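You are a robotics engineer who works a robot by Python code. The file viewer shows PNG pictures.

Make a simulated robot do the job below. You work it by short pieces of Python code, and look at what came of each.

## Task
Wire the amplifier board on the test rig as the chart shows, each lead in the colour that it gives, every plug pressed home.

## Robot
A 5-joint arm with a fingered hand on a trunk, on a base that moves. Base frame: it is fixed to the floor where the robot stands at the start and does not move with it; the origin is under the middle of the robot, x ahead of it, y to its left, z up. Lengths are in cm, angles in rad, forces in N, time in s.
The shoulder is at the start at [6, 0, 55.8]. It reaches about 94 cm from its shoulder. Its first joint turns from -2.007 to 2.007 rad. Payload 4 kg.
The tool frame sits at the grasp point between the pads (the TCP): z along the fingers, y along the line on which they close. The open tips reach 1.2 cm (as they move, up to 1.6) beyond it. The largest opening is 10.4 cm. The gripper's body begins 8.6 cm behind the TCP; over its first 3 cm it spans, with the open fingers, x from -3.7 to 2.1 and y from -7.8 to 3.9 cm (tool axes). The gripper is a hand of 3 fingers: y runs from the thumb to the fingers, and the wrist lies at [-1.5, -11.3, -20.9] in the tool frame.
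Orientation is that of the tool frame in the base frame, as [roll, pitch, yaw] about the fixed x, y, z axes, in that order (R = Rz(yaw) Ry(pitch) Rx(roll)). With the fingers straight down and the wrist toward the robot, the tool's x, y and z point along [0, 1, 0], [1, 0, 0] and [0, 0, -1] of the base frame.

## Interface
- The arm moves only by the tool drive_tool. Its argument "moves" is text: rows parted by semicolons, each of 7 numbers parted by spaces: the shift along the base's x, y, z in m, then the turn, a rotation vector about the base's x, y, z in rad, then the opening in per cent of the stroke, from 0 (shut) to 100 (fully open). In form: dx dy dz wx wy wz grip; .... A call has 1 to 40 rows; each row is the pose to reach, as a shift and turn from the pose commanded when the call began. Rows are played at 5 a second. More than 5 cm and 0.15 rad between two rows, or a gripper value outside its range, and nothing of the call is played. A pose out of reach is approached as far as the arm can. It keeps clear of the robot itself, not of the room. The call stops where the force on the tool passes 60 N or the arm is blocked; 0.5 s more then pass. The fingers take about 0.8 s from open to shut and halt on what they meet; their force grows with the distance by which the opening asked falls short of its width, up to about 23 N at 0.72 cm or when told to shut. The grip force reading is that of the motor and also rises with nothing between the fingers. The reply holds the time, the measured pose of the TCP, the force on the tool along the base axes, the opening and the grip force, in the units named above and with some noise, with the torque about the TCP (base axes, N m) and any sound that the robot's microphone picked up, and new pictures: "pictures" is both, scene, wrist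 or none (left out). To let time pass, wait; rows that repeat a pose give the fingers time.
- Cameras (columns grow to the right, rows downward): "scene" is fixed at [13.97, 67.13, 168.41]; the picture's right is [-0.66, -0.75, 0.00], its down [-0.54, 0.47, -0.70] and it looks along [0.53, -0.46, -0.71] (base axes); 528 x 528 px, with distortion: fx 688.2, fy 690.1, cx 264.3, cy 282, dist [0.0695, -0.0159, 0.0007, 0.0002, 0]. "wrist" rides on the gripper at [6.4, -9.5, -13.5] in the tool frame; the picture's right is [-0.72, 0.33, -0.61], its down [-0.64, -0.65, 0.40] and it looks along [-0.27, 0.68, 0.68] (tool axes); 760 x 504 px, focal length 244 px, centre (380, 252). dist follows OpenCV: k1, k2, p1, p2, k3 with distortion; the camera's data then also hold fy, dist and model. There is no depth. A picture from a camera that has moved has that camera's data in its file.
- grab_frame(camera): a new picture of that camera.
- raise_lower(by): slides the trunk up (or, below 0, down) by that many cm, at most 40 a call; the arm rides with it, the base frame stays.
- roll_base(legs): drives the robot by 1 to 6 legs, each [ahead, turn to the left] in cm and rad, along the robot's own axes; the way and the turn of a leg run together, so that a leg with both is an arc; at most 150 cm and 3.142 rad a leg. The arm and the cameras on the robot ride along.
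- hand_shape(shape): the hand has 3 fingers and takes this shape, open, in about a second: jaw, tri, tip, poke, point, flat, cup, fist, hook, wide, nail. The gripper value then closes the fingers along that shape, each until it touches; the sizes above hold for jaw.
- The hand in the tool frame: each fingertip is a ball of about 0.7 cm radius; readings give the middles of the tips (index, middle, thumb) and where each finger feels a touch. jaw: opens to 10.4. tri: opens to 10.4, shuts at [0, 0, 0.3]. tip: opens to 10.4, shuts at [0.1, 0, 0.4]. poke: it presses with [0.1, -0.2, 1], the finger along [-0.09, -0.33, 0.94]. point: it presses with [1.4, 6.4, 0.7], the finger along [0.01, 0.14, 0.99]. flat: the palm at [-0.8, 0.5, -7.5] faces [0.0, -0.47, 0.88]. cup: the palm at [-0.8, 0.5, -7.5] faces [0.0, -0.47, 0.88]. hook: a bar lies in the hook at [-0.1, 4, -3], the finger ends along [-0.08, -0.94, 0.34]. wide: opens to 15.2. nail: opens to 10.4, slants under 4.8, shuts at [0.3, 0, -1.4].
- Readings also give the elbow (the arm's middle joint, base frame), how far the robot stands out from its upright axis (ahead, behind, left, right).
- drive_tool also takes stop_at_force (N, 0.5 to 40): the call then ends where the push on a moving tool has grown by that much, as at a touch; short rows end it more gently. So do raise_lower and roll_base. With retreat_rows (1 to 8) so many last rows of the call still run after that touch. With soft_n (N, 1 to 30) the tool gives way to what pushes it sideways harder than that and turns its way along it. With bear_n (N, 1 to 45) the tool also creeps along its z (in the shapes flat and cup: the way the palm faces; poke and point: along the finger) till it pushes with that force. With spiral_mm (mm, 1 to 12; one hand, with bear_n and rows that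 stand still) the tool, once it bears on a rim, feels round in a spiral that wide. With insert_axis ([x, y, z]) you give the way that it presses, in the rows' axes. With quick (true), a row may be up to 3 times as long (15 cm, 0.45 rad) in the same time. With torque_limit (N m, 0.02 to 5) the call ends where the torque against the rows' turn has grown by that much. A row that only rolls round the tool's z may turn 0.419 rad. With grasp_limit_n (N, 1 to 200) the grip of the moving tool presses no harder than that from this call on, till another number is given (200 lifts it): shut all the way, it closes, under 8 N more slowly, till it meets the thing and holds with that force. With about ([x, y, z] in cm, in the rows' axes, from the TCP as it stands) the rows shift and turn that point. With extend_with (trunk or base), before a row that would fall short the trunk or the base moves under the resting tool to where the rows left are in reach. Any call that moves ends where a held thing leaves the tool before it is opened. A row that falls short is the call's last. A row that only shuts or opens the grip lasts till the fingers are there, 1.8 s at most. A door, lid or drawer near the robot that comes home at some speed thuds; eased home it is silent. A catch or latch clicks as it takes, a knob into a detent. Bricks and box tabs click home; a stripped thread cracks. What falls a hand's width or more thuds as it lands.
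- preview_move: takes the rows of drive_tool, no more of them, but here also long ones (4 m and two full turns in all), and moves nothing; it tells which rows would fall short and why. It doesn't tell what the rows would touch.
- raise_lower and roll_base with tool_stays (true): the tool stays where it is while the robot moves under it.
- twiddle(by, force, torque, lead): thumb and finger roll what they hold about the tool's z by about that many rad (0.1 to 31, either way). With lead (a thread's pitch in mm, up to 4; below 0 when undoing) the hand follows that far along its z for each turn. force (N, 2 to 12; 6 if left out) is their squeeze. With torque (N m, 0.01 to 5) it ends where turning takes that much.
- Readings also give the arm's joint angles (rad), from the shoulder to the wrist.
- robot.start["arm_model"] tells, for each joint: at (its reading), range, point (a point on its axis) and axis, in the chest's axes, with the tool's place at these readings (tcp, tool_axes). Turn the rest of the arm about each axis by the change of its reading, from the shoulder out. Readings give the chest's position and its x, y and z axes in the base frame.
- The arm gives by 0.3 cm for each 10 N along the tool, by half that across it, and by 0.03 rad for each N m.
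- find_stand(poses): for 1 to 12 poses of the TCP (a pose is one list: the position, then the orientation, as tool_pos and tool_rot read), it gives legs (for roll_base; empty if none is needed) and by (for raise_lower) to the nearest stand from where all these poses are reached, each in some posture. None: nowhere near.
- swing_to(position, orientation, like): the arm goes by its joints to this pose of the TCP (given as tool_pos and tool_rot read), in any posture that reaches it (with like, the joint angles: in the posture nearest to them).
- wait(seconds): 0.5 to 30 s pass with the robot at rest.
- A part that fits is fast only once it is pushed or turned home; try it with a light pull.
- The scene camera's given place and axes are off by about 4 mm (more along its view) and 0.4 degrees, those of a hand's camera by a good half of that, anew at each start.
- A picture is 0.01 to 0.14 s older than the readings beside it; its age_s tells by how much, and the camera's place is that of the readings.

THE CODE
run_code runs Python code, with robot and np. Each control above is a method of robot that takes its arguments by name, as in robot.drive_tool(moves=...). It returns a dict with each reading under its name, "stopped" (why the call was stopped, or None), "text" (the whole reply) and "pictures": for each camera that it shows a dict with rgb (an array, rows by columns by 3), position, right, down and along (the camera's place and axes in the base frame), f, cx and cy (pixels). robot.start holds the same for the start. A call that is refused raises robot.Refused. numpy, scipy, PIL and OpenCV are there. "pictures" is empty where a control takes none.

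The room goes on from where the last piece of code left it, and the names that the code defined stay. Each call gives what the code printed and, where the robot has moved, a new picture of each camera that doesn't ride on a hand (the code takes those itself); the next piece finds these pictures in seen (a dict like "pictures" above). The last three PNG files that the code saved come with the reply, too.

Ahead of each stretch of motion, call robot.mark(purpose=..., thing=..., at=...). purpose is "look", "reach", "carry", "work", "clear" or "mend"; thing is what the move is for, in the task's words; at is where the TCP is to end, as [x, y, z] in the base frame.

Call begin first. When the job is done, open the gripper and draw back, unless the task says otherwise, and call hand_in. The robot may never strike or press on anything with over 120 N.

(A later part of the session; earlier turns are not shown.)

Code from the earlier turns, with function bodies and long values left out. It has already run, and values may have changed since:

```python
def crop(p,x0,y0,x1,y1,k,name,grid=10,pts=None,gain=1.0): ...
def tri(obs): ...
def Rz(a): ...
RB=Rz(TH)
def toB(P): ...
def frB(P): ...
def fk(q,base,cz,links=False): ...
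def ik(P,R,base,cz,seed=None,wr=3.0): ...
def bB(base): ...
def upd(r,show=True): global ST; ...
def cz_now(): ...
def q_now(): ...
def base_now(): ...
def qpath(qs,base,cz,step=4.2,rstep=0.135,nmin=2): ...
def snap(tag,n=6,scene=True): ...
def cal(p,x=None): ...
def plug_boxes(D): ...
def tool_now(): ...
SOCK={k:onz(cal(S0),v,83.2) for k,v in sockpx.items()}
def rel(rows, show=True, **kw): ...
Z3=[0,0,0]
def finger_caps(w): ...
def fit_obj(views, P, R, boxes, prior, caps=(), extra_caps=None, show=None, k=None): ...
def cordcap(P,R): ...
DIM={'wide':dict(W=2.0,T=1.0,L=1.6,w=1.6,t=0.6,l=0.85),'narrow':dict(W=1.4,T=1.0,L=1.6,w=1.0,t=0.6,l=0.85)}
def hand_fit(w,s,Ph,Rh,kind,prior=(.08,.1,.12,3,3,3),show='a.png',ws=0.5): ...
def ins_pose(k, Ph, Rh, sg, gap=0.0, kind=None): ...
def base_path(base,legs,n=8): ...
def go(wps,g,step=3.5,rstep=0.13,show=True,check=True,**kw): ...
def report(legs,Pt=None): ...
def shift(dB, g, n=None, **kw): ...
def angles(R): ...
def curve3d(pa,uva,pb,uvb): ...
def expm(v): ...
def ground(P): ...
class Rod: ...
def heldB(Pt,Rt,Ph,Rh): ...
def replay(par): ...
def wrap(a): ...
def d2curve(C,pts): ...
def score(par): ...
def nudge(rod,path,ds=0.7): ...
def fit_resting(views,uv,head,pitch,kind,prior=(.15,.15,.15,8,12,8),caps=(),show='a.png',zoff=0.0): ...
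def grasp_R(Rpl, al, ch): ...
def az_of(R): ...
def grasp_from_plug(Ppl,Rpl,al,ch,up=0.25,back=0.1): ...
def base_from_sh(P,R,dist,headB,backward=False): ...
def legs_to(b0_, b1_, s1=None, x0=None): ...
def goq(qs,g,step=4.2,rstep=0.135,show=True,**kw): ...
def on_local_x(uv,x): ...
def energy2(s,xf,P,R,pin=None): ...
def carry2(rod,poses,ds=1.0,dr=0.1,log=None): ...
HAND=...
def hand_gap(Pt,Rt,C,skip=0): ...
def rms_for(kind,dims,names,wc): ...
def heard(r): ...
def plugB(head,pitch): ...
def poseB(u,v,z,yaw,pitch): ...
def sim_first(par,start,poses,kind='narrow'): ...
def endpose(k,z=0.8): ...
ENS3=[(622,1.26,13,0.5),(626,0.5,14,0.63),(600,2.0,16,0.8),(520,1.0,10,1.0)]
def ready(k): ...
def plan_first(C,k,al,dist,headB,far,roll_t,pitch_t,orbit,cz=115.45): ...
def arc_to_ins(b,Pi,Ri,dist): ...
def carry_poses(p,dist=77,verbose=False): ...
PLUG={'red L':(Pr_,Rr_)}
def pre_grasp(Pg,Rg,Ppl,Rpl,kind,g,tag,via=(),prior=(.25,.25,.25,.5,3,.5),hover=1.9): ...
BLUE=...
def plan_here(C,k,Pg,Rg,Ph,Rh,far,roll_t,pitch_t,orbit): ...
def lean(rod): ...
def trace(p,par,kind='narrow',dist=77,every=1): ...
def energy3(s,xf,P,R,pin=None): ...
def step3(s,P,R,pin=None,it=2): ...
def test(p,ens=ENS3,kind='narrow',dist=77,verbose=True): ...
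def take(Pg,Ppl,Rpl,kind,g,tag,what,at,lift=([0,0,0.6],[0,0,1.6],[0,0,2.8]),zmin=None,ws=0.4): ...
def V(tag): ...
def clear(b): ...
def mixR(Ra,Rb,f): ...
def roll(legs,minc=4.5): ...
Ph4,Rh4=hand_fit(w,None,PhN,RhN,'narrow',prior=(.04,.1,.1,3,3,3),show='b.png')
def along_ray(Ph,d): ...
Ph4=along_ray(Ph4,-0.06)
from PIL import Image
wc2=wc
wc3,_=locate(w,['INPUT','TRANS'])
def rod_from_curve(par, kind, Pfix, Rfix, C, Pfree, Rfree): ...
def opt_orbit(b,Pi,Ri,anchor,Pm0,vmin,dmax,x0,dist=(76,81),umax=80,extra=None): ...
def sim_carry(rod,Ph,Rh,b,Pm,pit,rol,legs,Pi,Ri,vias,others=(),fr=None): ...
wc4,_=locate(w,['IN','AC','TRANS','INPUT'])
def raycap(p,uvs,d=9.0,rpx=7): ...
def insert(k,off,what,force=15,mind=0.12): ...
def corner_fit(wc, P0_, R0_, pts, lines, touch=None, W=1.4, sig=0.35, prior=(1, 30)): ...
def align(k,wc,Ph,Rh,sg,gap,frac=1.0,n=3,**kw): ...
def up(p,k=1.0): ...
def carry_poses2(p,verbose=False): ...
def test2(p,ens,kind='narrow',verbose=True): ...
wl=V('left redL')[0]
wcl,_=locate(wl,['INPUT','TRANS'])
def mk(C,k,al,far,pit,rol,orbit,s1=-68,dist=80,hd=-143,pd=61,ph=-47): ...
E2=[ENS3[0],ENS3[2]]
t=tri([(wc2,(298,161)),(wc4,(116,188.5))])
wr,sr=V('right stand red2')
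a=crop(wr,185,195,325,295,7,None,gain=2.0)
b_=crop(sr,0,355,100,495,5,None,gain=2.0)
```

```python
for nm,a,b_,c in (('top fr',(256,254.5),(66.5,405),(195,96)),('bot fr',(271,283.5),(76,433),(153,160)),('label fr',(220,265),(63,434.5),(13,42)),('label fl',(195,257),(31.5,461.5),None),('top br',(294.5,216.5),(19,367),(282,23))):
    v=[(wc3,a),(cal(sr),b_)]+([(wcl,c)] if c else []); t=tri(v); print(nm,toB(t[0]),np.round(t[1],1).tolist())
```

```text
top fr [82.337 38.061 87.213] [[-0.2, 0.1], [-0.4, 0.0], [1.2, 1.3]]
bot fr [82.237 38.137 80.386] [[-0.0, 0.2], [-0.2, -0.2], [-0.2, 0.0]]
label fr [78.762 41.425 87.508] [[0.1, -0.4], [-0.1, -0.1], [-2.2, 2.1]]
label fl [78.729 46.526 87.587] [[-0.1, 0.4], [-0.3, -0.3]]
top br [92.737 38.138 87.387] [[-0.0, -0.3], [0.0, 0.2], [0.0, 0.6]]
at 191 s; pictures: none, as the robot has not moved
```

```python
OBS={'printer':([82.2,38.0,80],[92.8,50,87.4]),'label':([78.6,41.3,87.2],[86,46.7,87.7]),'trafo':([87.5,26.1,81],[92,33.5,86.3]),'spare':([62.5,39.5,80],[74.5,47.5,82.7]),'caps':([89.9,15,81],[93,18.7,84.4]),'sink':([93,4,81],[95,14.5,85]),'inputb':([78.5,23.3,80],[84,34,83.1])}
def obs_gap(Pt,Rt,Ph=None,Rh=None,skip=()):
    pts=[];rs=[]
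    for a,b_,r in HAND+([(Ph,Ph+Rh[:,2]*1.4,0.8)] if Ph is not None else []):
        for t in np.linspace(0,1,6): pts.append(toB(Pt+Rt@(np.array(a)*(1-t)+np.array(b_)*t))); rs.append(r)
    pts=np.array(pts); rs=np.array(rs)
    return {k:float((np.linalg.norm(np.maximum(0,np.maximum(np.array(lo)-pts,pts-np.array(hi))),axis=1)-rs).min()) for k,(lo,hi) in OBS.items() if k not in skip}
def path_gaps(p):
    st=carry_poses2(p); g=[]
    for P_,R_ in st[0]+st[1]+st[2][:-4]:
        Rt=RB@R_@p['Rh'].T; Pt=frB(P_)-Rt@p['Ph']; g.append(obs_gap(Pt,Rt,p['Ph'],p['Rh']))
    return {k:round(min(x[k] for x in g),1) for k in g[0]}
for far,s1,pd,hd in (([61,43.5,89],-75,62,-144),([60,44,89],-82,62,-144),([60,44,89],-75,65,-147)):
    p_=mk([67.87,20.88],'AC',50,far,2.42,-0.45,[([83.5,19,88],0.5)],s1=s1,dist=83.5,hd=hd,pd=pd,ph=-42); print(far,np.round(p_['legs'],2).tolist(),path_gaps(p_)); test2(p_,ENS3)
```

```text
[61, 43.5, 89] [[-75.0, -1.26], [-33.19, -0.52]] {'printer': 3.0, 'label': 2.7, 'trafo': 2.2, 'spare': 2.8, 'caps': 4.8, 'sink': 8.6, 'inputb': 3.3}
pick base [ 22.75  -22.183 -42.   ] [-1.53  1.1   1.87 -0.86  1.1 ] end [  29.215   71.864 -144.   ] [-1.81  1.34  0.85  0.04 -0.95] clear [ 7.318 17.444  5.371 11.307] tool path [[70.0, 42.2], [77.6, 37.3], [82.6, 29.8], [84.1, 26.9], [85.1, 23.9], [85.5, 20.8]] far q1 -1.85
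    [69.7 24.4 80.8] [-86.  21.   3.] | [70.9 21.7 80.9] [115.  15. -65.] | [70.9 21.7 80.8] [93. 18.  9.] mid [75.7 12.6 87.7]
    [69.  24.  80.8] [-87.  21.   2.] | [70.1 21.1 80.8] [121.  14. -86.] | [70.2 21.2 80.7] [98. 18.  3.] mid [75.7 12.4 87.6]
    [68.5 23.7 80.8] [-87.  19.   5.] | [70.1 21.5 80.9] [121.  14. -49.] | [70.3 21.5 80.8] [98. 16. 16.] mid [75.6 12.4 87.4]
    [68.4 23.6 80.8] [-87.  18.   3.] | [69.9 21.7 80.9] [122.  12. -61.] | [70.3 21.7 80.6] [99. 11.  2.] mid [75.6 12.3 86.7]
[60, 44, 89] [[-82.0, -1.38], [-26.26, -0.4]] {'printer': 2.1, 'label': 2.5, 'trafo': 1.6, 'spare': 2.8, 'caps': 4.7, 'sink': 8.7, 'inputb': 3.3}
pick base [ 22.75  -22.183 -42.   ] [-1.53  1.1   1.87 -0.86  1.1 ] end [  29.215   71.864 -144.   ] [-1.81  1.34  0.85  0.04 -0.95] clear [ 7.318 17.444  5.371 11.307] tool path [[70.0, 42.8], [78.5, 37.3], [83.7, 28.7], [84.8, 26.5], [85.7, 24.1], [86.2, 21.7]] far q1 -1.87
    [69.2 25.1 80.8] [-85.  21.   3.] | [70.6 22.5 81. ] [119.  18. -43.] | [70.5 22.5 81. ] [96. 22. 25.] mid [75.6 13.5 88. ]
    [68.5 24.7 80.8] [-85.  21.   2.] | [69.8 22.  81. ] [126.  17. -72.] | [69.8 21.9 80.8] [101.  19.   5.] mid [75.6 13.2 87.7]
    [68.  24.4 80.8] [-85.  19.   5.] | [69.8 22.3 80.9] [126.  17. -31.] | [69.8 22.1 80.9] [102.  19.  32.] mid [75.6 13.2 87.7]
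    [67.9 24.3 80.8] [-85.  18.   3.] | [69.8 22.6 80.9] [126.  14. -36.] | [69.9 22.4 80.7] [102.  12.   9.] mid [75.5 13.  86.8]
[60, 44, 89] [[-75.0, -1.26], [-36.41, -0.58]] {'printer': 2.7, 'label': 2.9, 'trafo': 2.5, 'spare': 2.8, 'caps': 4.5, 'sink': 6.9, 'inputb': 3.3}
pick base [ 20.646 -24.322 -42.   ] [-1.53  1.13  1.76 -0.78  1.1 ] end [  29.393   71.605 -147.   ] [-1.86  1.34  0.85  0.04 -0.95] clear [ 7.225 15.305  5.264 11.181] tool path [[69.8, 42.2], [78.0, 36.5], [83.2, 28.0], [84.6, 24.1], [85.3, 20.0], [85.2, 15.9]] far q1 -1.86
    [69.1 25.1 80.8] [-85.  21.   3.] | [70.7 22.5 80.8] [104.  19. -13.] | [70.6 22.6 81. ] [96. 22. 26.] mid [75.6 13.6 88. ]
    [68.4 24.7 80.8] [-85.  21.   2.] | [69.9 22.  81. ] [109.  20. -30.] | [69.8 21.9 80.8] [101.  19.   5.] mid [75.6 13.2 87.7]
    [67.9 24.3 80.8] [-85.  19.   5.] | [69.9 22.3 80.8] [111.  18.  -7.] | [69.9 22.3 81. ] [101.  19.  34.] mid [75.6 13.4 87.7]
    [67.9 24.2 80.8] [-85.  18.   3.] | [69.9 22.6 80.7] [112.  15.  -8.] | [69.8 22.5 80.7] [102.  13.  12.] mid [75.5 13.1 86.8]
at 191 s; pictures: none, as the robot has not moved
```

```python
Py,Ry_=PLUG['yel L']
o=fit_obj([(wc3,1),(cal(sr),1)],Py,Ry_,plug_boxes(DIM['narrow']),(.2,.05,.2,.5,3,.5),extra_caps=cordcap,k=400,show='a.png'); print(toB(o[0]),angles(o[1]),o[4])
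Pg,Rg=grasp_from_plug(Py,Ry_,np.radians(49.5),1,up=0.42,back=0.1)
cz=cz_now(); bb=base_from_sh(Pg,Rg,62,-42); print(bB(bb),clear(bb),ik(Pg,Rg,bb,cz))
qh=ik(Pg+[0,0,13],Rg,bb,cz)[0]; print(qh,q_now())
for s1 in (15,25,40):
    legs=legs_to(base_now(),bb,s1,[0.3,60,1.1]); bp=base_path(base_now(),legs)
    print(np.round(legs,3).tolist(),np.min([clear(x) for x in bp],0),[toB(fk(qh,x,cz)[0]).round(1).tolist() for x in bp[::2]],min(hand_gap(*fk(qh,x,cz),BLUE)[0] for x in bp))
ps=qpath([q_now(),qh],base_now(),cz,4.2,0.135); print([toB(p_[0]).round(1).tolist() for p_ in ps]); print([hand_gap(p_[0],p_[1],BLUE)[0] for p_ in ps])
```

```text
[67.876 20.889 80.51 ] [90.197 -0.866 -0.312] [11.3, 9.7]
[ 22.632 -22.107 -42.   ] [29.513 17.52  75.525 11.442] (array([-1.524,  1.091,  1.87 , -0.845,  1.096]), np.float64(8.09529258867805e-08), array([-0.001, -0.002, -0.003]))
[-1.524  0.731  2.036 -0.651  1.096] [-1.691  0.986  1.415 -0.312 -0.609]
[[15.0, -0.075], [65.085, 1.549]] [ 8.924 17.52  17.879 11.442] [[75.1, 7.4, 94.1], [72.1, 3.5, 94.1], [69.0, -0.3, 94.1], [65.8, -4.1, 94.1], [62.5, -7.8, 94.1], [68.0, -2.1, 94.1], [71.0, 5.3, 94.1], [70.9, 13.2, 94.1], [67.9, 20.5, 94.1]] 3.8
[[25.0, 0.118], [54.118, 1.355]] [ 8.924 17.52  17.879 11.442] [[75.1, 7.4, 94.1], [72.7, 3.7, 94.1], [70.3, -0.1, 94.1], [68.1, -3.9, 94.1], [66.0, -7.8, 94.1], [70.1, -1.4, 94.1], [71.9, 6.1, 94.1], [71.1, 13.6, 94.1], [67.9, 20.5, 94.1]] 3.8
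[[40.0, 0.413], [37.688, 1.06]] [ 8.924 17.52  17.879 11.442] [[75.1, 7.4, 94.1], [73.6, 4.1, 94.1], [72.4, 0.7, 94.1], [71.5, -2.9, 94.1], [71.1, -6.5, 94.1], [73.0, 0.4, 94.1], [73.1, 7.5, 94.1], [71.4, 14.4, 94.1], [67.9, 20.5, 94.1]] 3.0
[[89.7, 5.5, 92.3], [89.1, 5.6, 92.2], [88.5, 5.6, 92.1], [87.7, 5.8, 92.0], [86.8, 5.9, 91.9], [85.9, 6.0, 91.8], [84.9, 6.2, 91.8], [83.9, 6.4, 91.9], [82.8, 6.5, 92.0], [81.8, 6.7, 92.2], [80.7, 6.8, 92.4], [79.7, 7.0, 92.7], [78.7, 7.1, 92.9], [77.8, 7.2, 93.2], [76.9, 7.2, 93.5], [76.2, 7.3, 93.7], [75.6, 7.3, 93.9], [75.1, 7.4, 94.1]]
[np.float64(4.6), np.float64(4.1), np.float64(3.6), np.float64(3.0), np.float64(2.4), np.float64(2.0), np.float64(1.9), np.float64(2.1), np.float64(2.2), np.float64(2.0), np.float64(1.9), np.float64(1.8), np.float64(1.9), np.float64(2.0), np.float64(2.5), np.float64(3.0), np.float64(3.5), np.float64(3.8)]
at 191 s; pictures: a.png
```

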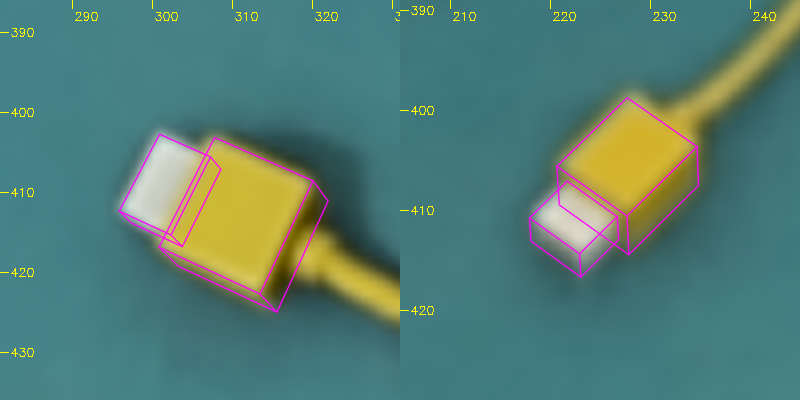

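```python
qh=ik(Pg+[0,0,17.5],Rg,bb,cz)[0]
qm=0.6*q_now()+0.4*qh; Pm_,Rm_=fk(qm,base_now(),cz); qm=ik(Pm_+[0,0,2.5],Rm_,base_now(),cz,seed=qm)[0]
ps=qpath([q_now(),qm,qh],base_now(),cz,4.2,0.135); print(len(ps),min(hand_gap(p_[0],p_[1],BLUE)[0] for p_ in ps))
legs=legs_to(base_now(),bb,28,[0.2,50,1.3]); bp=base_path(base_now(),legs); print(legs,min(hand_gap(*fk(qh,x,cz),BLUE)[0] for x in bp))
robot.mark(purpose='reach',thing='left plug of the yellow lead',at=[float(x) for x in Pg])
goq([qm,qh],29,show=False)
report(legs); roll(legs)
w,s=snap('right stand yel',8)
Image.fromarray(np.clip(w['rgb'],0,255).astype(np.uint8)).resize((1520,1008)).save('a.png')
print(toB(tool_now()[0]), ik(Pg,Rg,base_now(),cz_now()))
```

```text
18 4.8
[[28, np.float64(0.17690996146796947)], [np.float64(50.830219487884996), np.float64(1.296788905147292)]] 6.2
rows 18 min z 92.90903157035248 stopped None off target (bench) [-0.048  0.004 -0.105]
legs [[28.0, 0.177], [50.83, 1.297]] end [ 22.624 -22.095 -42.   ] min clear [ 8.932 17.532 17.877 11.456]
tool path [[75.1, 7.4], [72.8, 3.8], [70.7, 0.1], [68.7, -3.7], [67.0, -7.6], [70.7, -1.1], [72.1, 6.3], [71.2, 13.8], [67.9, 20.5]]
None base [ 22.979 -21.895 -41.53 ] planned [ 22.624 -22.095 -42.   ] 2.68 None []
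[67.798 21.148 98.579] (array([-1.517,  1.091,  1.883, -0.857,  1.097]), np.float64(1.5755257887901934e-06), array([0.022, 0.031, 0.062]))
at 201 s; pictures: scene, a.png
```

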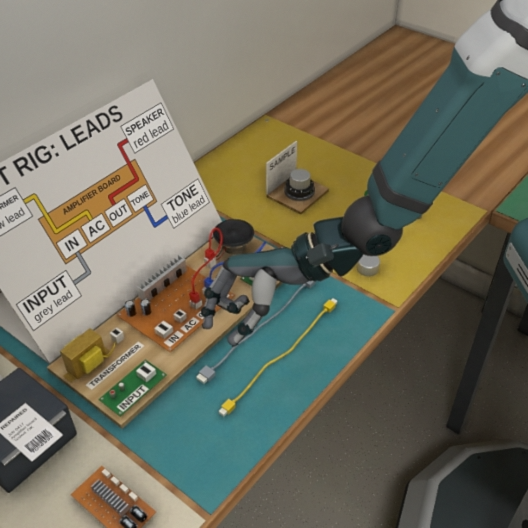

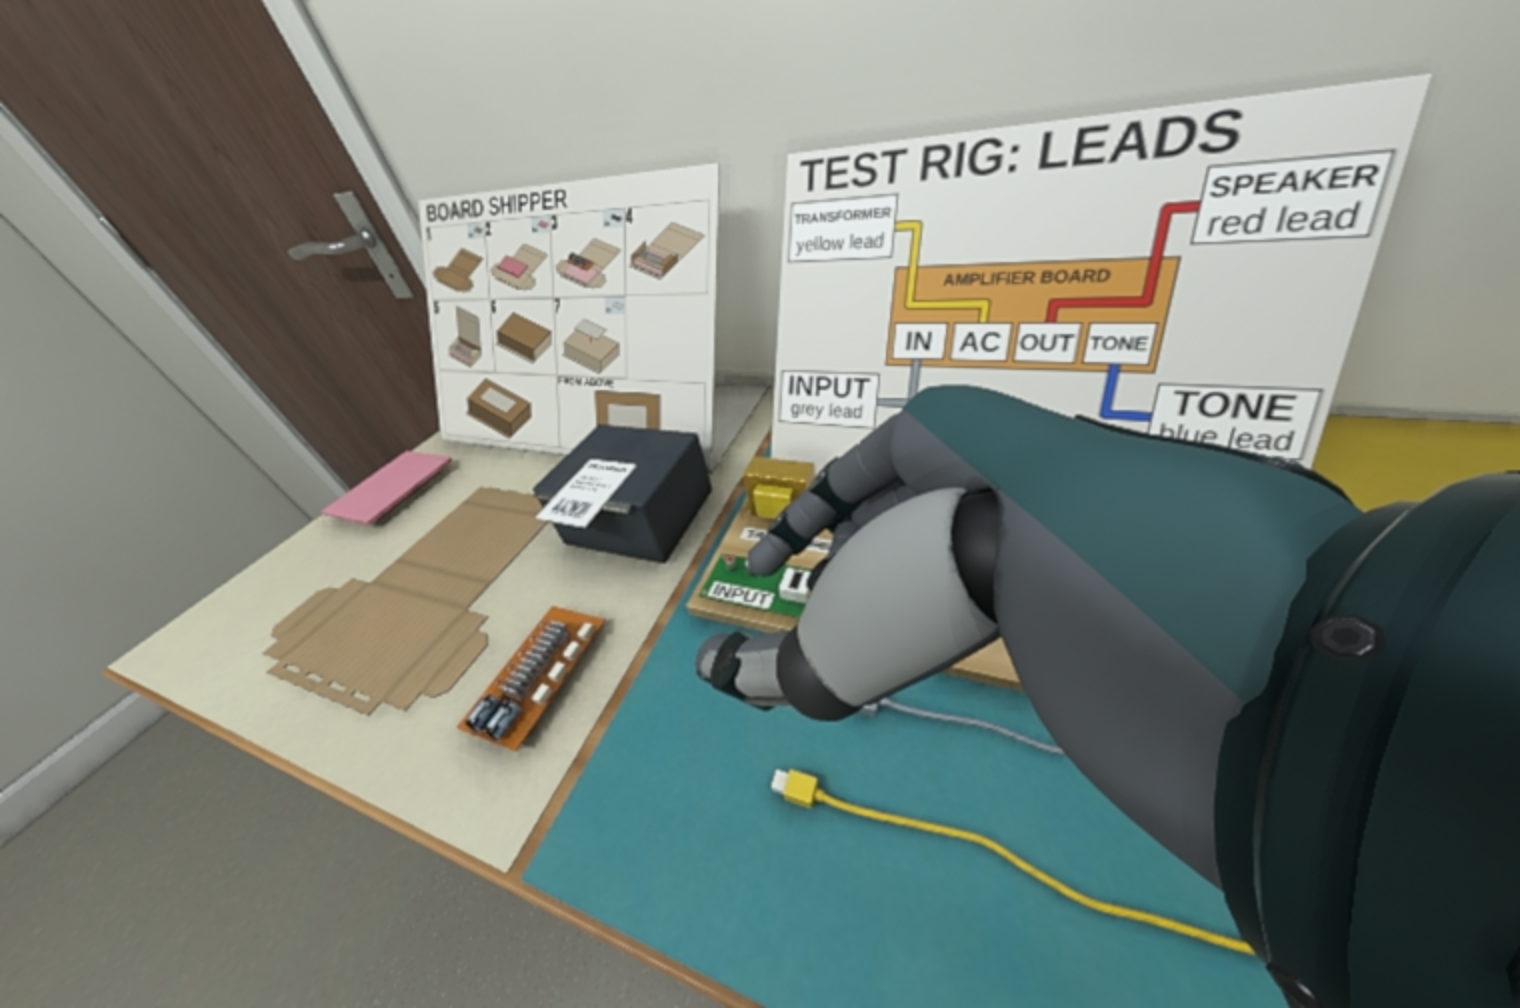

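```python
robot.mark(purpose='reach',thing='left plug of the yellow lead',at=[float(x) for x in Pg])
Pyb,Ryb=pre_grasp(Pg,Rg,Py,Ry_,'narrow',29,'pre yelL')
print(toB(tool_now()[0]))
```

```text
rows 6 stopped None off target (bench) [ 0.117  0.047 -0.106] [ 0.035 -0.317 -0.008]
wrist says [67.824 20.891 80.5  ] [89.807  0.193 -0.005] was [67.874 20.879 80.5  ] [90.051  0.    -0.   ] [11.3]
[67.991 20.588 82.851]
at 203 s; pictures: scene, a.png
```

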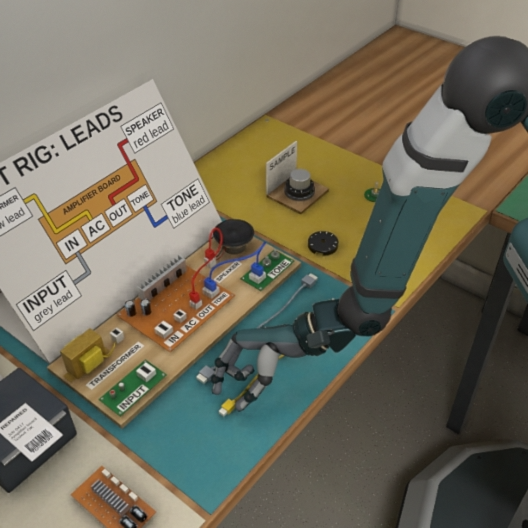

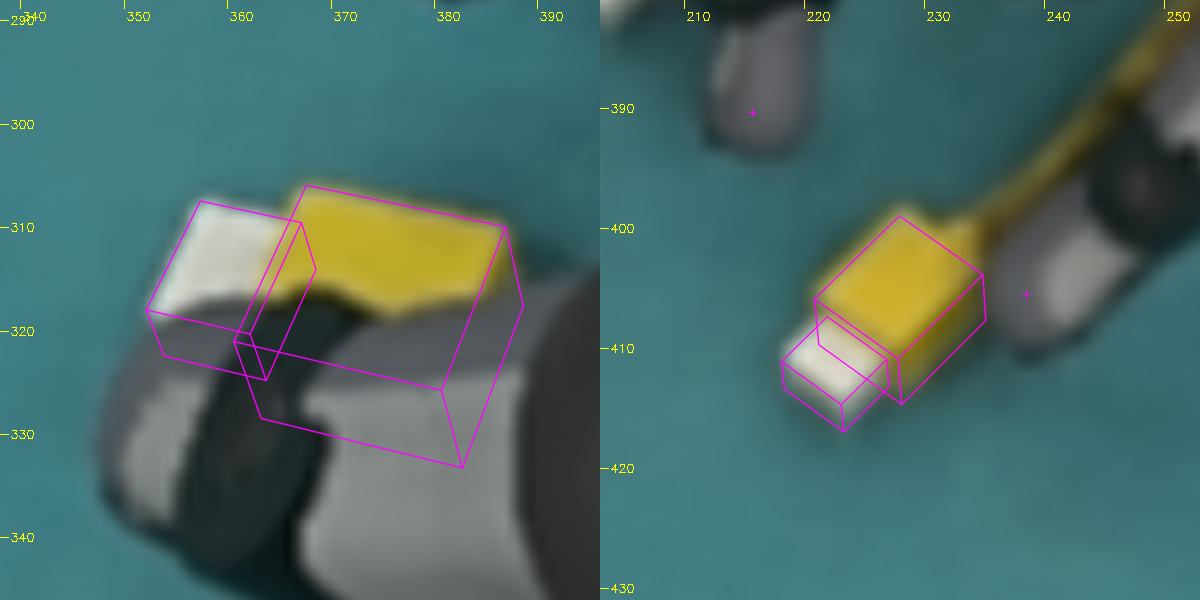

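```python
Pg,Rg=grasp_from_plug(Pyb,Ryb,np.radians(49.5),1,up=0.42,back=0.1); print(toB(Pg))
Ph6,Rh6=take(Pg,Pyb,Ryb,'narrow',29,'yelL','left yellow plug to AC',SOCK['AC']+[0,0,3],zmin=81.1)
```

```text
[67.823 20.555 81.058]
None [ 0.095 -0.03   0.157] [None, None, [-0.63, -2.53, 1.17]] [0.2, -0.2, 0.5]
pinch in plug axes (w,t,d) [ 0.024  0.568 -0.04 ] [91.428 -1.263 -1.31 ]
NOT CLOSED
at 204 s; pictures: scene, b.png
```

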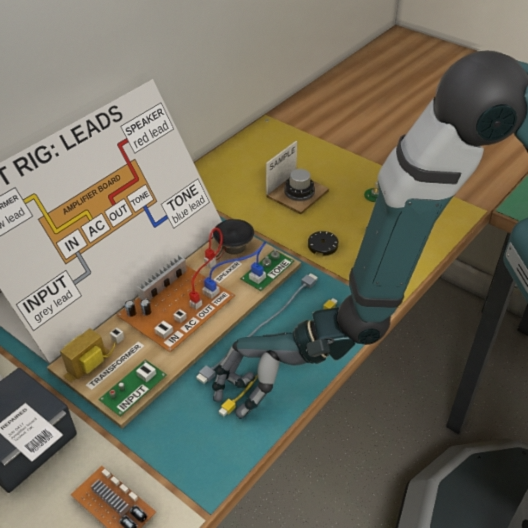

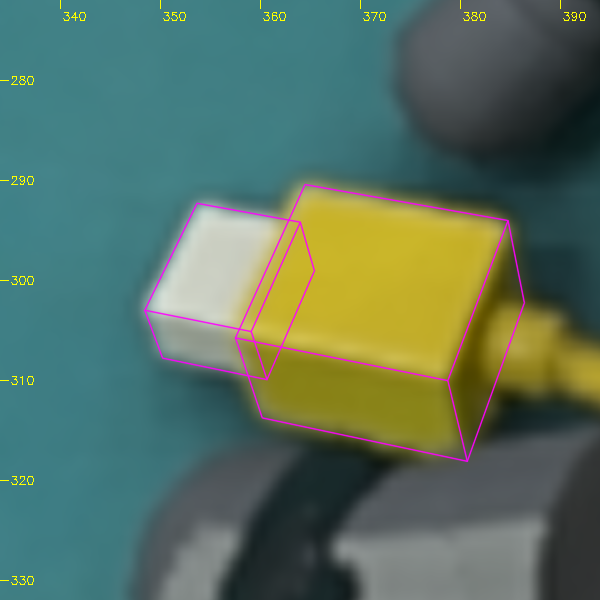

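```python
r=rel([(frB([0,0,-0.1]),Z3,25),(frB([0,0,-0.22]),Z3,21),(frB([0,0,-0.22]),Z3,21)],show=False,stop_at_force=5); print(r['stopped'],toB(tool_now()[0]),r['force'],r.get('touch'),r['width'],r['fingertips'])
w,s=snap('at yelL2',6)
o=fit_obj([(cal(w),1)],Pyb,Ryb,plug_boxes(DIM['narrow']),[.1,.1,.1,3,3,3],caps=finger_caps(w),extra_caps=cordcap,show='b.png',k=600)
P,R=tool_now(); Ph6,Rh6=R.T@(o[0]-P),R.T@o[1]; print('pinch in plug axes (w,t,d)',Rh6.T@(np.array([0.05,0,0.27])-Ph6),angles(o[1]),toB(o[0]))
```

```text
None [67.75  20.529 81.014] [0.0, 0.0, 2.7] [[-0.46, 1.8, 1.24], None, [-0.53, -1.8, 1.1]] 1.91 [[0.05, 1.66, 0.43], [-0.88, -0.39, -4.76], [0.13, -1.65, 0.28]]
pinch in plug axes (w,t,d) [-0.08   0.352 -0.036] [91.485 -0.139  0.578] [67.665 20.802 80.526]
at 205 s; pictures: scene, b.png
```

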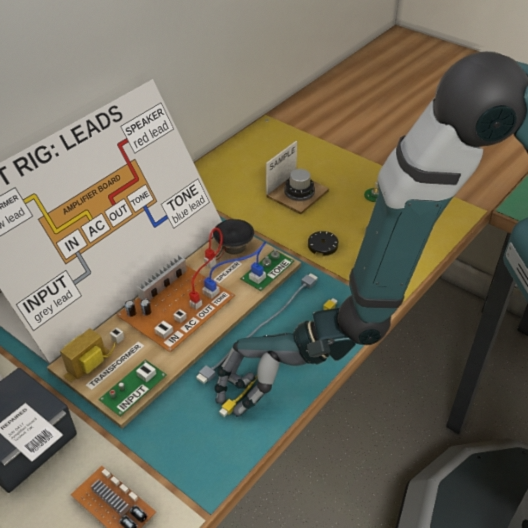

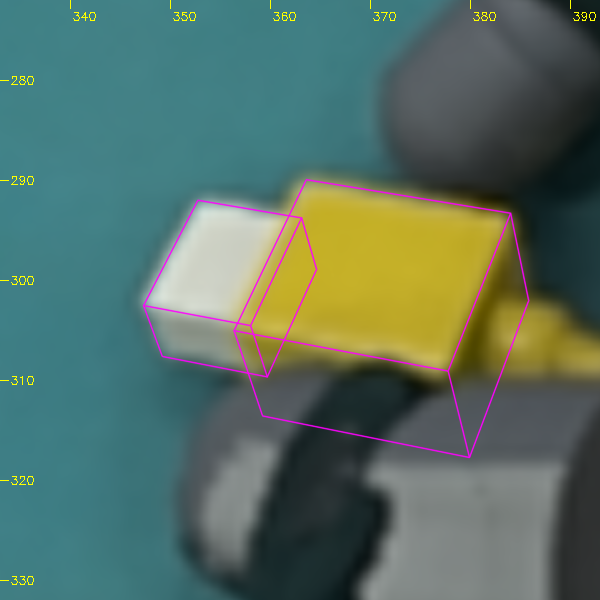

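```python
def close_lift(Ph,Rh,kind,tag,what,at,lift=([0,0,0.6],[0,0,1.6],[0,0,2.8]),ws=0.4):
    rel([(Z3,Z3,DIM[kind]['W']*10+2),(Z3,Z3,0)],show=False); print(ST['width'],ST['gripper_force'],ST.get('touch'),ST['force'])
    robot.mark(purpose='carry',thing=what,at=[float(x) for x in at])
    shift(list(lift),0,show=False); print(ST['stopped'],ST['width'],ST['gripper_force'],ST.get('touch'),ST['fingertips'])
    w,s=snap('lift '+tag,8)
    t=ST.get('touch'); yc=(t[0][1]+t[2][1])/2 if t and t[0] and t[2] else 0.03
    Ph=Ph-[0,Ph[1]-0.5*(yc+0.03),0]
    return hand_fit(w,s if ws else None,Ph,Rh,kind,prior=(.08,.15,.15,5,4,4),ws=ws)
Ph6,Rh6=close_lift(Ph6,Rh6,'narrow','yelL','left yellow plug to AC',SOCK['AC']+[0,0,3])
t=ST['touch']; print([(Rh6.T@(np.array(x)-Ph6)).round(2) for x in (t[0],t[2])])
Pi,Ri=ins_pose('AC',Ph6,Rh6,1); print(np.degrees(az_of(Ri))/57.3,toB(Ri[:,2]),toB(Ri[:,1]))
```

```text
1.57 10.4 [[0.22, 0.65, 0.36], None, [0.07, -0.75, 0.33]] [0.3, 0.9, 0.8]
None 1.49 10.1 [[0.16, 0.72, 0.27], None, [0.06, -0.7, 0.21]] [[0.12, 1.2, 0.29], [-0.83, -0.17, -5.91], [0.15, -1.28, 0.22]]
moved in hand [-0.064 -0.166  0.069  0.014  1.855 -0.267] sd [0.032 0.036 0.019 0.759 1.174 1.838] [9.1, 20.6]
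[array([-0.63,  0.61, -0.07]), array([ 0.79,  0.56, -0.1 ])]
[-38.877  35.036] [ 0.046 -0.65  -0.759] [0.999 0.008 0.053]
at 208 s; pictures: scene, a.png
```

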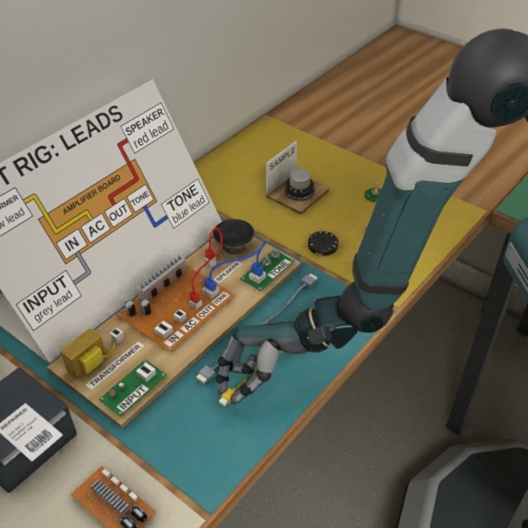

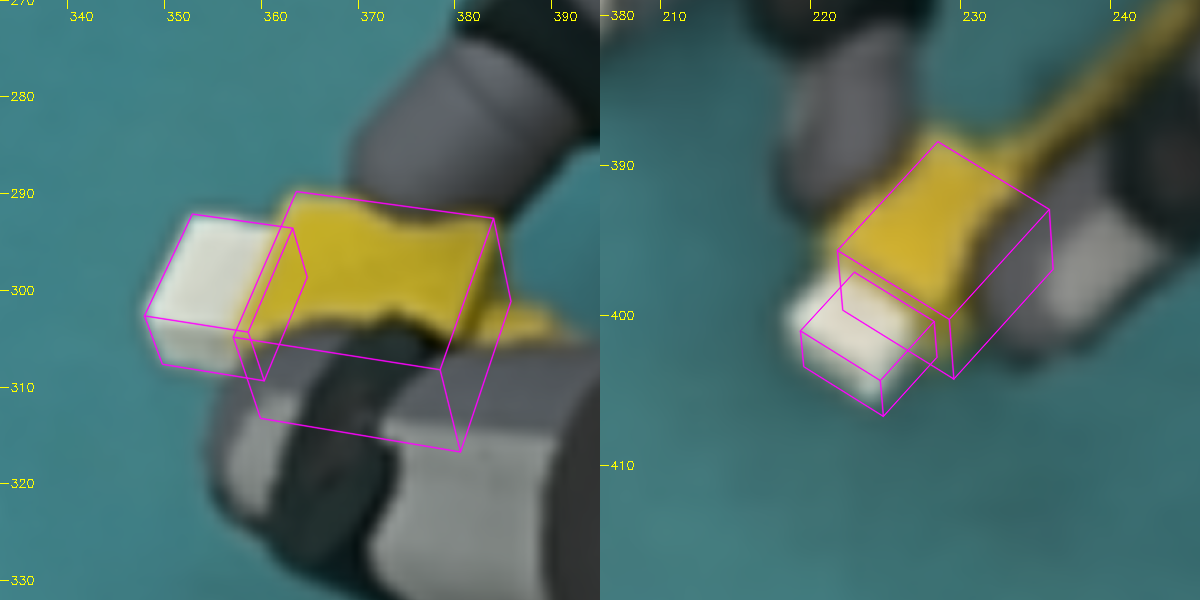

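```python
print(ST['text'])
r=rel([(Z3,Z3,0)]*3,show=False,grasp_limit_n=200); print(r['width'],r['gripper_force'],r.get('touch'),r['fingertips'])
```

```text
t: 207.6
tool_pos: [63.26, 31.6, 83.84]
tool_rot: [3.135, -0.866, 1.749]
force: [-0.2, 0.4, 0.4]
torque: [0.0, 0.02, -0.01]
width: 1.49
gripper_force: 10.1
shape: tip
fingertips: [[0.12, 1.2, 0.29], [-0.83, -0.17, -5.91], [0.15, -1.28, 0.22]]
touch: [[0.16, 0.72, 0.27], -, [0.06, -0.7, 0.21]]
joint angles: [-1.517, 1.014, 0.0, 1.934, 0.0, -0.836, 1.094]
elbow: [48.74, 4.41, 130.21]
joints allow a turn about the tool's z of: [0.0, 0.0]
trunk travel left (down, up): [-66.8, 32.2]
robot x, y, heading: [26.31, -17.63, -0.556]
stands out: [28.6, 28.6, 63.6, 32.6]
chest position: [26.38, -17.73, 115.45]
chest axes: [[0.8498, -0.5272, 0.0], [0.5272, 0.8498, -0.0003], [0.0001, 0.0002, 1.0]]
1.49 10.6 [[0.08, 0.61, 0.27], None, [0.1, -0.68, 0.18]] [[0.12, 1.2, 0.29], [-0.83, -0.17, -5.91], [0.15, -1.28, 0.22]]
at 208 s; pictures: scene
```

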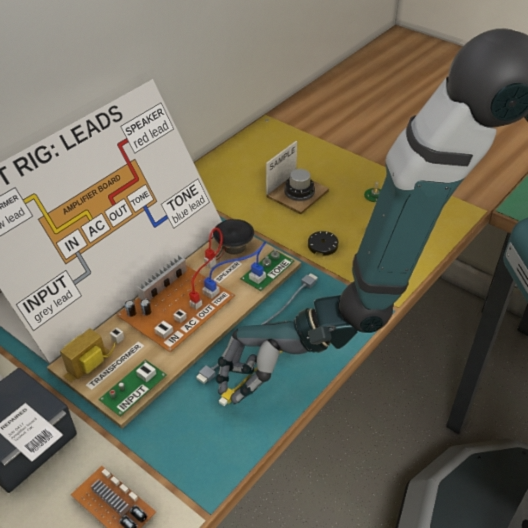

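```python
r=rel([(Z3,Z3,7),(Z3,Z3,7),(Z3,Z3,0),(Z3,Z3,0)],show=False); print(r['width'],r['gripper_force'],r.get('touch'),r['fingertips'],r['stopped'])
w,s=snap('lift yelL b',8)
a,b_=hand_fit(w,None,Ph6,Rh6,'narrow',prior=(.08,.15,.15,5,4,4))
```

```text
1.49 9.7 [[0.12, 0.74, 0.31], None, [0.16, -0.66, 0.18]] [[0.12, 1.2, 0.29], [-0.83, -0.17, -5.91], [0.15, -1.28, 0.22]] None
moved in hand [ 0.052  0.055 -0.03  -0.201 -0.229 -1.812] sd [0.05  0.068 0.033 0.814 1.169 1.992] [8.8]
at 209 s; pictures: scene, a.png
```

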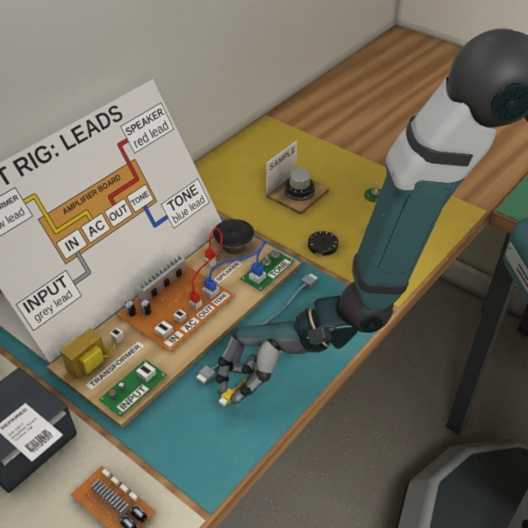

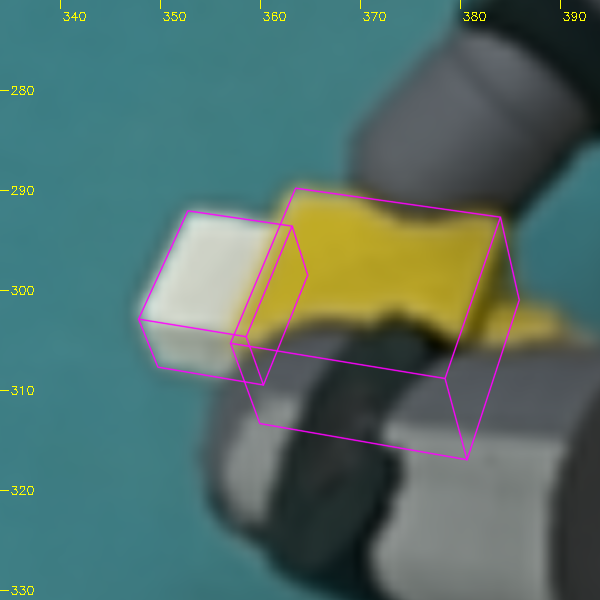

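```python
P,R=tool_now()
robot.mark(purpose='mend',thing='weak grip on the left yellow plug',at=[float(x) for x in P-[0,0,2.75]])
dz=81.06-toB(P)[2]
shift([[0,0,dz*0.5],[0,0,dz+0.4],[0,0,dz+0.15],[0,0,dz],[0,0,dz]],0,show=False,stop_at_force=2.5); print(ST['stopped'],toB(tool_now()[0]),ST['force'])
r=rel([(frB([0,0,0.08]),Z3,26)],show=False); print(toB(tool_now()[0]),r['force'],r.get('touch'),r['width'],r['fingertips'])
w,s=snap('at yelL3',6)
P,R=tool_now()
o=fit_obj([(cal(w),1)],P+R@Ph6,R@Rh6,plug_boxes(DIM['narrow']),[.15,.1,.15,3,3,3],caps=finger_caps(w),extra_caps=cordcap,show='b.png',k=600)
Ph6n,Rh6n=R.T@(o[0]-P),R.T@o[1]; print('pinch in plug axes (w,t,d)',Rh6n.T@(np.array([0.05,0,0.27])-Ph6n),angles(o[1]),toB(o[0]))
```

```text
None [67.641 20.512 80.9  ] [0.7, 1.3, -0.2]
[67.707 20.472 81.17 ] [0.5, -0.2, 1.0] [None, None, [-0.46, -2.3, 1.21]] 2.45 [[0.13, 2.01, 0.39], [-0.78, -0.55, -5.06], [0.07, -2.12, 0.25]]
pinch in plug axes (w,t,d) [-0.051  0.446 -0.118] [92.834 -1.188 -0.867] [67.656 20.835 80.589]
at 212 s; pictures: scene, b.png
```

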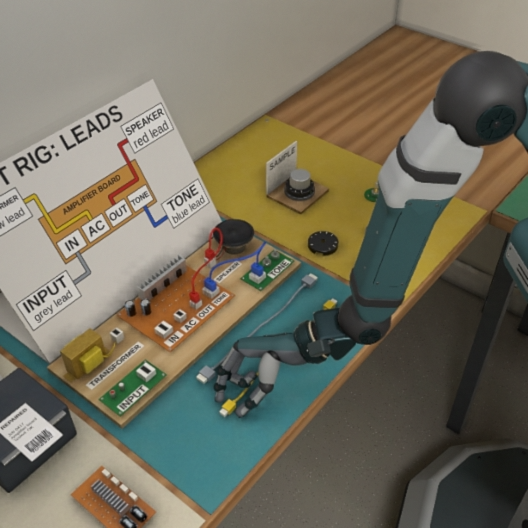

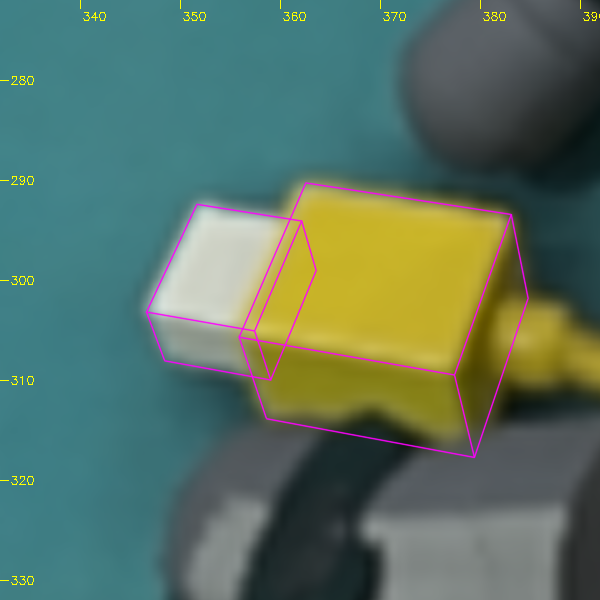

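```python
r=rel([(Z3,Z3,16),(Z3,Z3,0)],show=False); print(r['width'],r['gripper_force'],r.get('touch'),r['force'],r['fingertips'],toB(tool_now()[0]))
w,s=snap('shut yelL',8)
a,b_=hand_fit(w,None,Ph6n,Rh6n,'narrow',prior=(.08,.1,.15,5,4,4))
t=r['touch']; print([(b_.T@(np.array(x)-a)).round(2) for x in (t[0],t[2])])
```

```text
1.54 23.0 [[0.2, 0.69, 0.29], None, [0.08, -0.67, 0.22]] [0.1, 1.3, 0.8] [[0.15, 1.1, 0.3], [-0.88, -0.37, -5.59], [0.02, -1.2, 0.16]] [67.721 20.501 81.17 ]
moved in hand [-0.02   0.053  0.061  2.953  4.179 -6.813] sd [0.039 0.054 0.027 0.88  0.982 1.269] [8.7]
[array([-0.77,  0.39, -0.17]), array([ 0.59,  0.52, -0.15])]
at 214 s; pictures: scene, a.png
```

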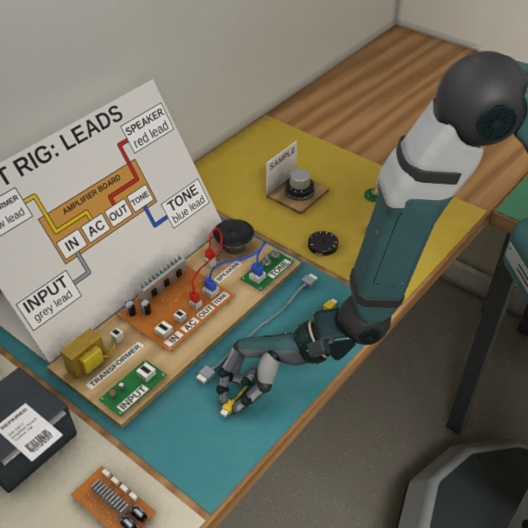

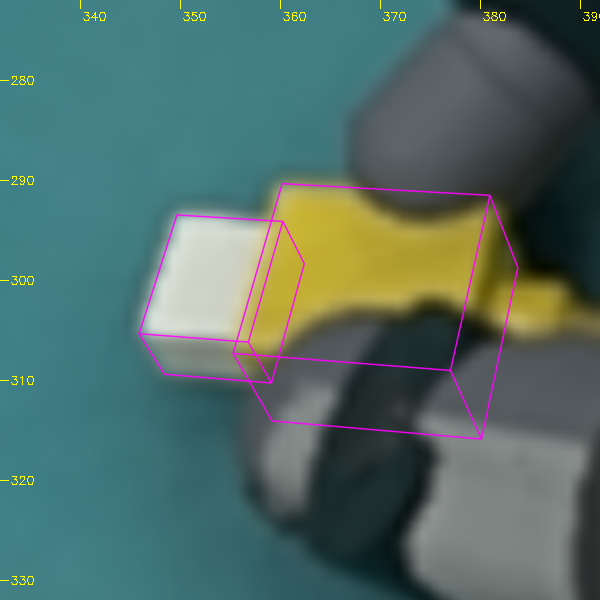

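```python
Ph6,Rh6=a,b_
robot.mark(purpose='carry',thing='left yellow plug to AC',at=[float(x) for x in SOCK['AC']+[0,0,3]])
shift([[0,0,0.6],[0,0,1.6],[0,0,2.8]],0,show=False); print(ST['stopped'],ST['width'],ST['gripper_force'],ST.get('touch'),ST['fingertips'])
w,s=snap('lift yelL c',12)
Ph6,Rh6=hand_fit(w,s,Ph6,Rh6,'narrow',prior=(.08,.1,.15,5,4,4),ws=0.3)
t=ST['touch']; print([(Rh6.T@(np.array(x)-Ph6)).round(2) for x in (t[0],t[2])])
Pi,Ri=ins_pose('AC',Ph6,Rh6,1); print(np.degrees(az_of(Ri))/57.3,toB(Ri[:,2]),toB(Ri[:,1]))
```

```text
None 1.42 23.2 [[0.1, 0.64, 0.24], None, [-0.06, -0.65, 0.14]] [[0.06, 1.08, 0.29], [-0.78, -0.31, -5.73], [0.01, -1.2, 0.17]]
moved in hand [-0.001 -0.148 -0.008 -0.109 -2.554  2.646] sd [0.029 0.047 0.022 1.249 1.061 1.468] [8.1, 10.9]
[array([-0.69,  0.53, -0.23]), array([ 0.61,  0.58, -0.31])]
[-42.714  35.296] [ 0.002 -0.628 -0.778] [ 0.994 -0.086  0.072]
at 215 s; pictures: scene, a.png
```

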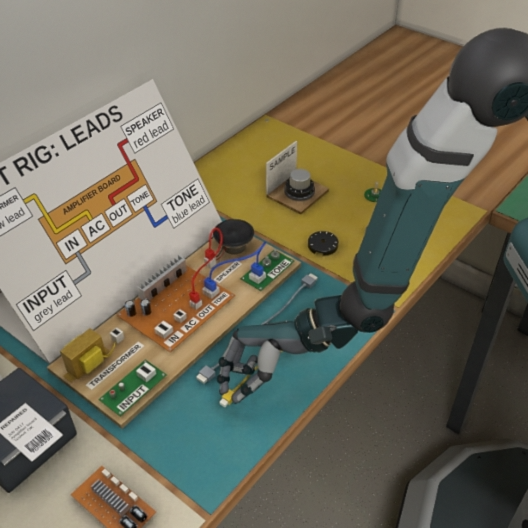

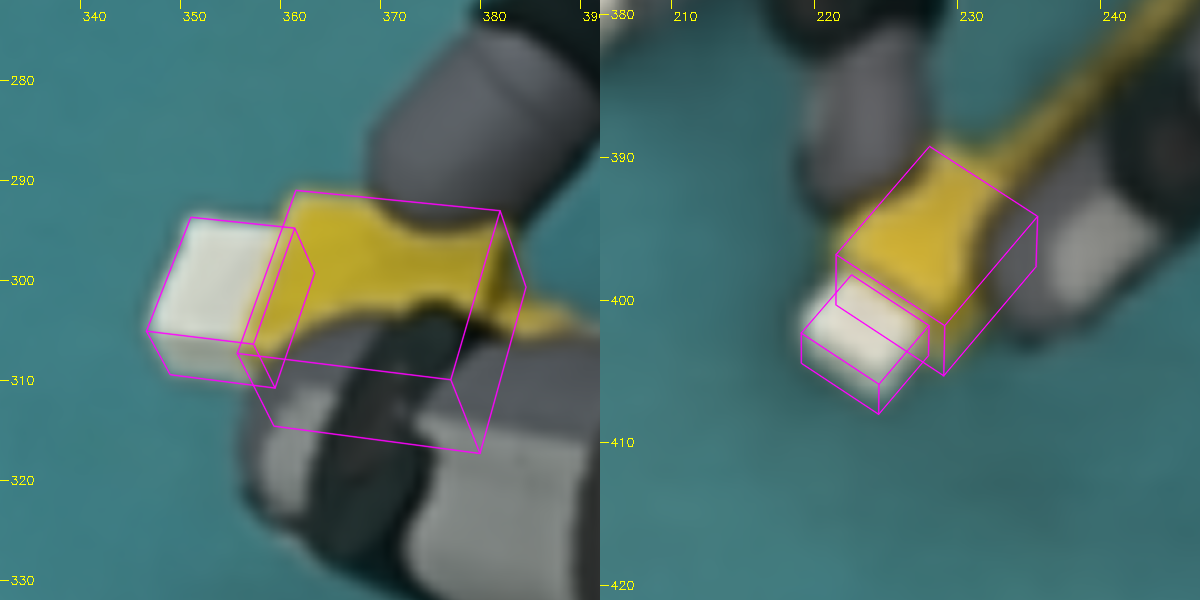

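```python
print([(Rh4.T@(np.array(x)-Ph4)).round(2) for x in ((0.25,0.66,0.3),(0.08,-0.72,0.17))],Ph4,Ph6)
Ph6w,Rh6w=hand_fit(w,None,Ph6,Rh6,'narrow',prior=(.08,.1,.15,5,4,4))
print([(Rh6w.T@(np.array(x)-Ph6w)).round(2) for x in (t[0],t[2])]); Pi,Ri=ins_pose('AC',Ph6w,Rh6w,1); print(np.degrees(az_of(Ri))/57.3)
Ph6,Rh6=(Ph6+Ph6w)/2,mixR(Rh6,Rh6w,0.5)
def mk_here(C,k,Pg,Rg,Ph,Rh,far,pit,rol,orbit,s1,dist,hd,daz=0):
    p=plan_here(C,k,Pg,Rg,Ph,Rh,far,rol,pit,orbit); p['pre']=[(far,pit,rol)]
    p['bb']=base_from_sh(p['Pi'],Rz(np.radians(daz))@p['Ri'],dist,hd); p['legs']=legs_to(p['b'],p['bb'],s1,[-1.2,-20,-0.4]); return p
P,R=tool_now(); Pg6=P-[0,0,2.75]
for far,s1,hd,daz in (([61.3,42.7,89],-75,-145,1.0),([61.3,42.7,89],-75,-148,1.0)):
    p_=mk_here([67.7,20.85],'AC',Pg6,R,Ph6,Rh6,far,2.42,-0.45,[([83.5,19,88],0.5)],s1,84,hd,daz); print(far,np.round(p_['legs'],2).tolist(),path_gaps(p_)); test2(p_,ENS3)
```

```text
[array([-0.71,  0.65,  0.17]), array([ 0.67,  0.64, -0.03])] [-0.368 -0.033  0.606] [-0.244 -0.014  0.75 ]
moved in hand [0. 0. 0. 0. 0. 0.] sd [0.037 0.06  0.03  1.278 1.113 1.496] [8.0]
[array([-0.69,  0.53, -0.23]), array([ 0.61,  0.58, -0.31])]
[-42.714  35.296]
[61.3, 42.7, 89] [[-75.0, -1.26], [-35.05, -0.55]] {'printer': 3.7, 'label': 3.1, 'trafo': 3.2, 'spare': 2.7, 'caps': 5.7, 'sink': 9.6, 'inputb': 3.2}
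pick base [ 23.027 -21.913 -41.51 ] [-1.52  1.09  1.89 -0.87  1.1 ] end [  29.95    73.349 -145.   ] [-1.8   1.35  0.85 -0.01 -0.86] clear [ 6.606 17.61   4.315 11.331] tool path [[69.6, 41.4], [76.6, 36.9], [81.2, 29.9], [82.6, 27.1], [83.5, 24.1], [83.9, 21.1]] far q1 -1.84
    [70.4 24.1 80.8] [-87.  22.   2.] | [71.5 21.1 80.8] [111.  10. -87.] | [71.8 21.3 80.7] [87. 16.  3.] mid [75.8 12.1 87.6]
    [69.6 23.7 80.8] [-88.  21.   2.] | [70.8 20.6 80.8] [116.  11. -90.] | [71.  20.7 80.7] [93. 17.  1.] mid [75.8 11.8 87.6]
    [69.  23.3 80.8] [-88.  19.   5.] | [70.3 20.9 80.8] [118.   9. -79.] | [70.8 21.2 80.7] [95. 13.  6.] mid [75.7 11.9 87.2]
    [68.9 23.1 80.8] [-88.  18.   3.] | [70.2 21.  80.7] [120.   7. -86.] | [70.8 21.3 80.6] [96. 11.  2.] mid [75.7 11.8 86.8]
[61.3, 42.7, 89] [[-75.0, -1.25], [-35.39, -0.61]] {'printer': 3.2, 'label': 2.7, 'trafo': 4.1, 'spare': 2.7, 'caps': 6.0, 'sink': 9.4, 'inputb': 3.2}
pick base [ 23.027 -21.913 -41.51 ] [-1.52  1.09  1.89 -0.87  1.1 ] end [  30.123   73.087 -148.   ] [-1.85  1.35  0.85 -0.01 -0.86] clear [ 6.536 17.61   4.202 11.331] tool path [[69.3, 41.7], [76.3, 37.5], [80.9, 30.9], [81.9, 26.6], [82.0, 22.3], [81.2, 18.0]] far q1 -1.84
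    [70.4 24.1 80.8] [-87.  22.   2.] | [71.4 20.8 80.7] [ 92.   7. -90.] | [71.9 20.9 80.7] [87. 16.  2.] mid [75.8 11.7 87.6]
    [69.6 23.7 80.8] [-88.  21.   2.] | [70.7 20.3 80.7] [ 96.   8. -92.] | [71.2 20.5 80.7] [92. 16.  0.] mid [75.8 11.6 87.7]
    [69.  23.3 80.8] [-88.  19.   5.] | [70.1 20.8 80.7] [101.   5. -86.] | [70.8 21.1 80.6] [95. 13.  5.] mid [75.7 11.9 87.1]
    [68.9 23.1 80.8] [-88.  18.   3.] | [70.1 20.6 80.7] [105.   2. -90.] | [70.9 21.  80.6] [96. 11.  1.] mid [75.8 11.5 86.8]
at 215 s; pictures: a.png
```

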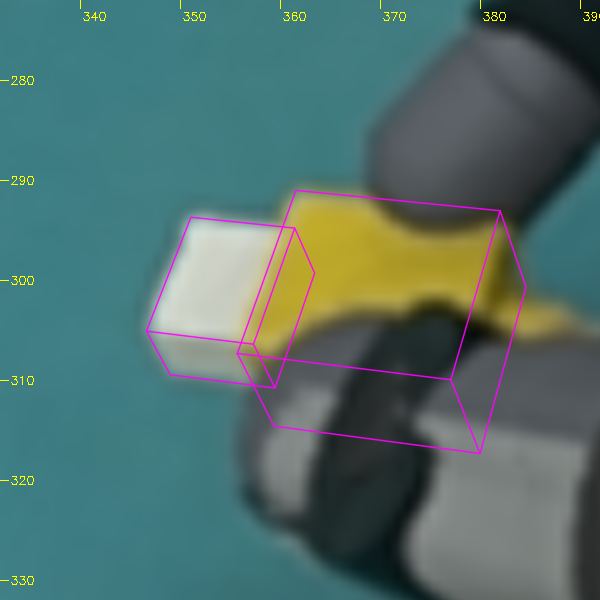

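```python
p_=mk_here([67.7,20.85],'AC',Pg6,R,Ph6,Rh6,[60.6,42.7,89],2.42,-0.45,[([83.5,19,88],0.5)],-75,84,-145,1.5); print(np.round(p_['legs'],2).tolist(),path_gaps(p_)); test2(p_,E2)
robot.mark(purpose='carry',thing='left yellow plug to AC',at=[float(x) for x in p_['Pi']])
go([(frB([60.6,42.7,89]),2.42,-0.45)],0,show=False); print(ST['width'],ST['gripper_force'],ST.get('touch'))
w,s=snap('far yelL',8)
a,b_=hand_fit(w,None,Ph6,Rh6,'narrow',prior=(.05,.08,.1,3,4,3))
print(np.degrees(az_of(ins_pose('AC',a,b_,1)[1]))/57.3)
Image.fromarray(up(w,1.5)).save('b.png')
```

```text
[[-75.0, -1.26], [-34.35, -0.55]] {'printer': 3.3, 'label': 2.8, 'trafo': 3.3, 'spare': 2.9, 'caps': 6.0, 'sink': 9.8, 'inputb': 3.2}
pick base [ 23.027 -21.913 -41.51 ] [-1.52  1.09  1.89 -0.87  1.1 ] end [  29.464   72.823 -145.   ] [-1.81  1.35  0.85 -0.01 -0.86] clear [ 7.091 17.61   4.903 11.331] tool path [[68.9, 41.7], [76.1, 37.4], [81.0, 30.6], [82.4, 27.6], [83.3, 24.5], [83.5, 21.2]] far q1 -1.85
    [70.  24.2 80.8] [-86.  22.   2.] | [71.2 21.3 80.8] [111.  10. -87.] | [71.4 21.5 80.7] [89. 17.  4.] mid [75.7 12.3 87.6]
    [68.6 23.4 80.8] [-87.  19.   5.] | [70.  21.1 80.8] [118.   9. -78.] | [70.5 21.3 80.7] [97. 15. 12.] mid [75.7 12.2 87.3]
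rows 17 stopped None off target (bench) [0.131 0.105 0.063] [ 0.079 -0.042 -0.299]
1.39 23.5 [[0.1, 0.68, 0.3], None, [0.14, -0.69, 0.26]]
moved in hand [ 0.015  0.034  0.056 -1.454 -6.87   0.329] sd [0.035 0.052 0.032 1.479 1.471 1.495] [7.2]
[-46.852  39.154]
at 219 s; pictures: scene, a.png, b.png
```

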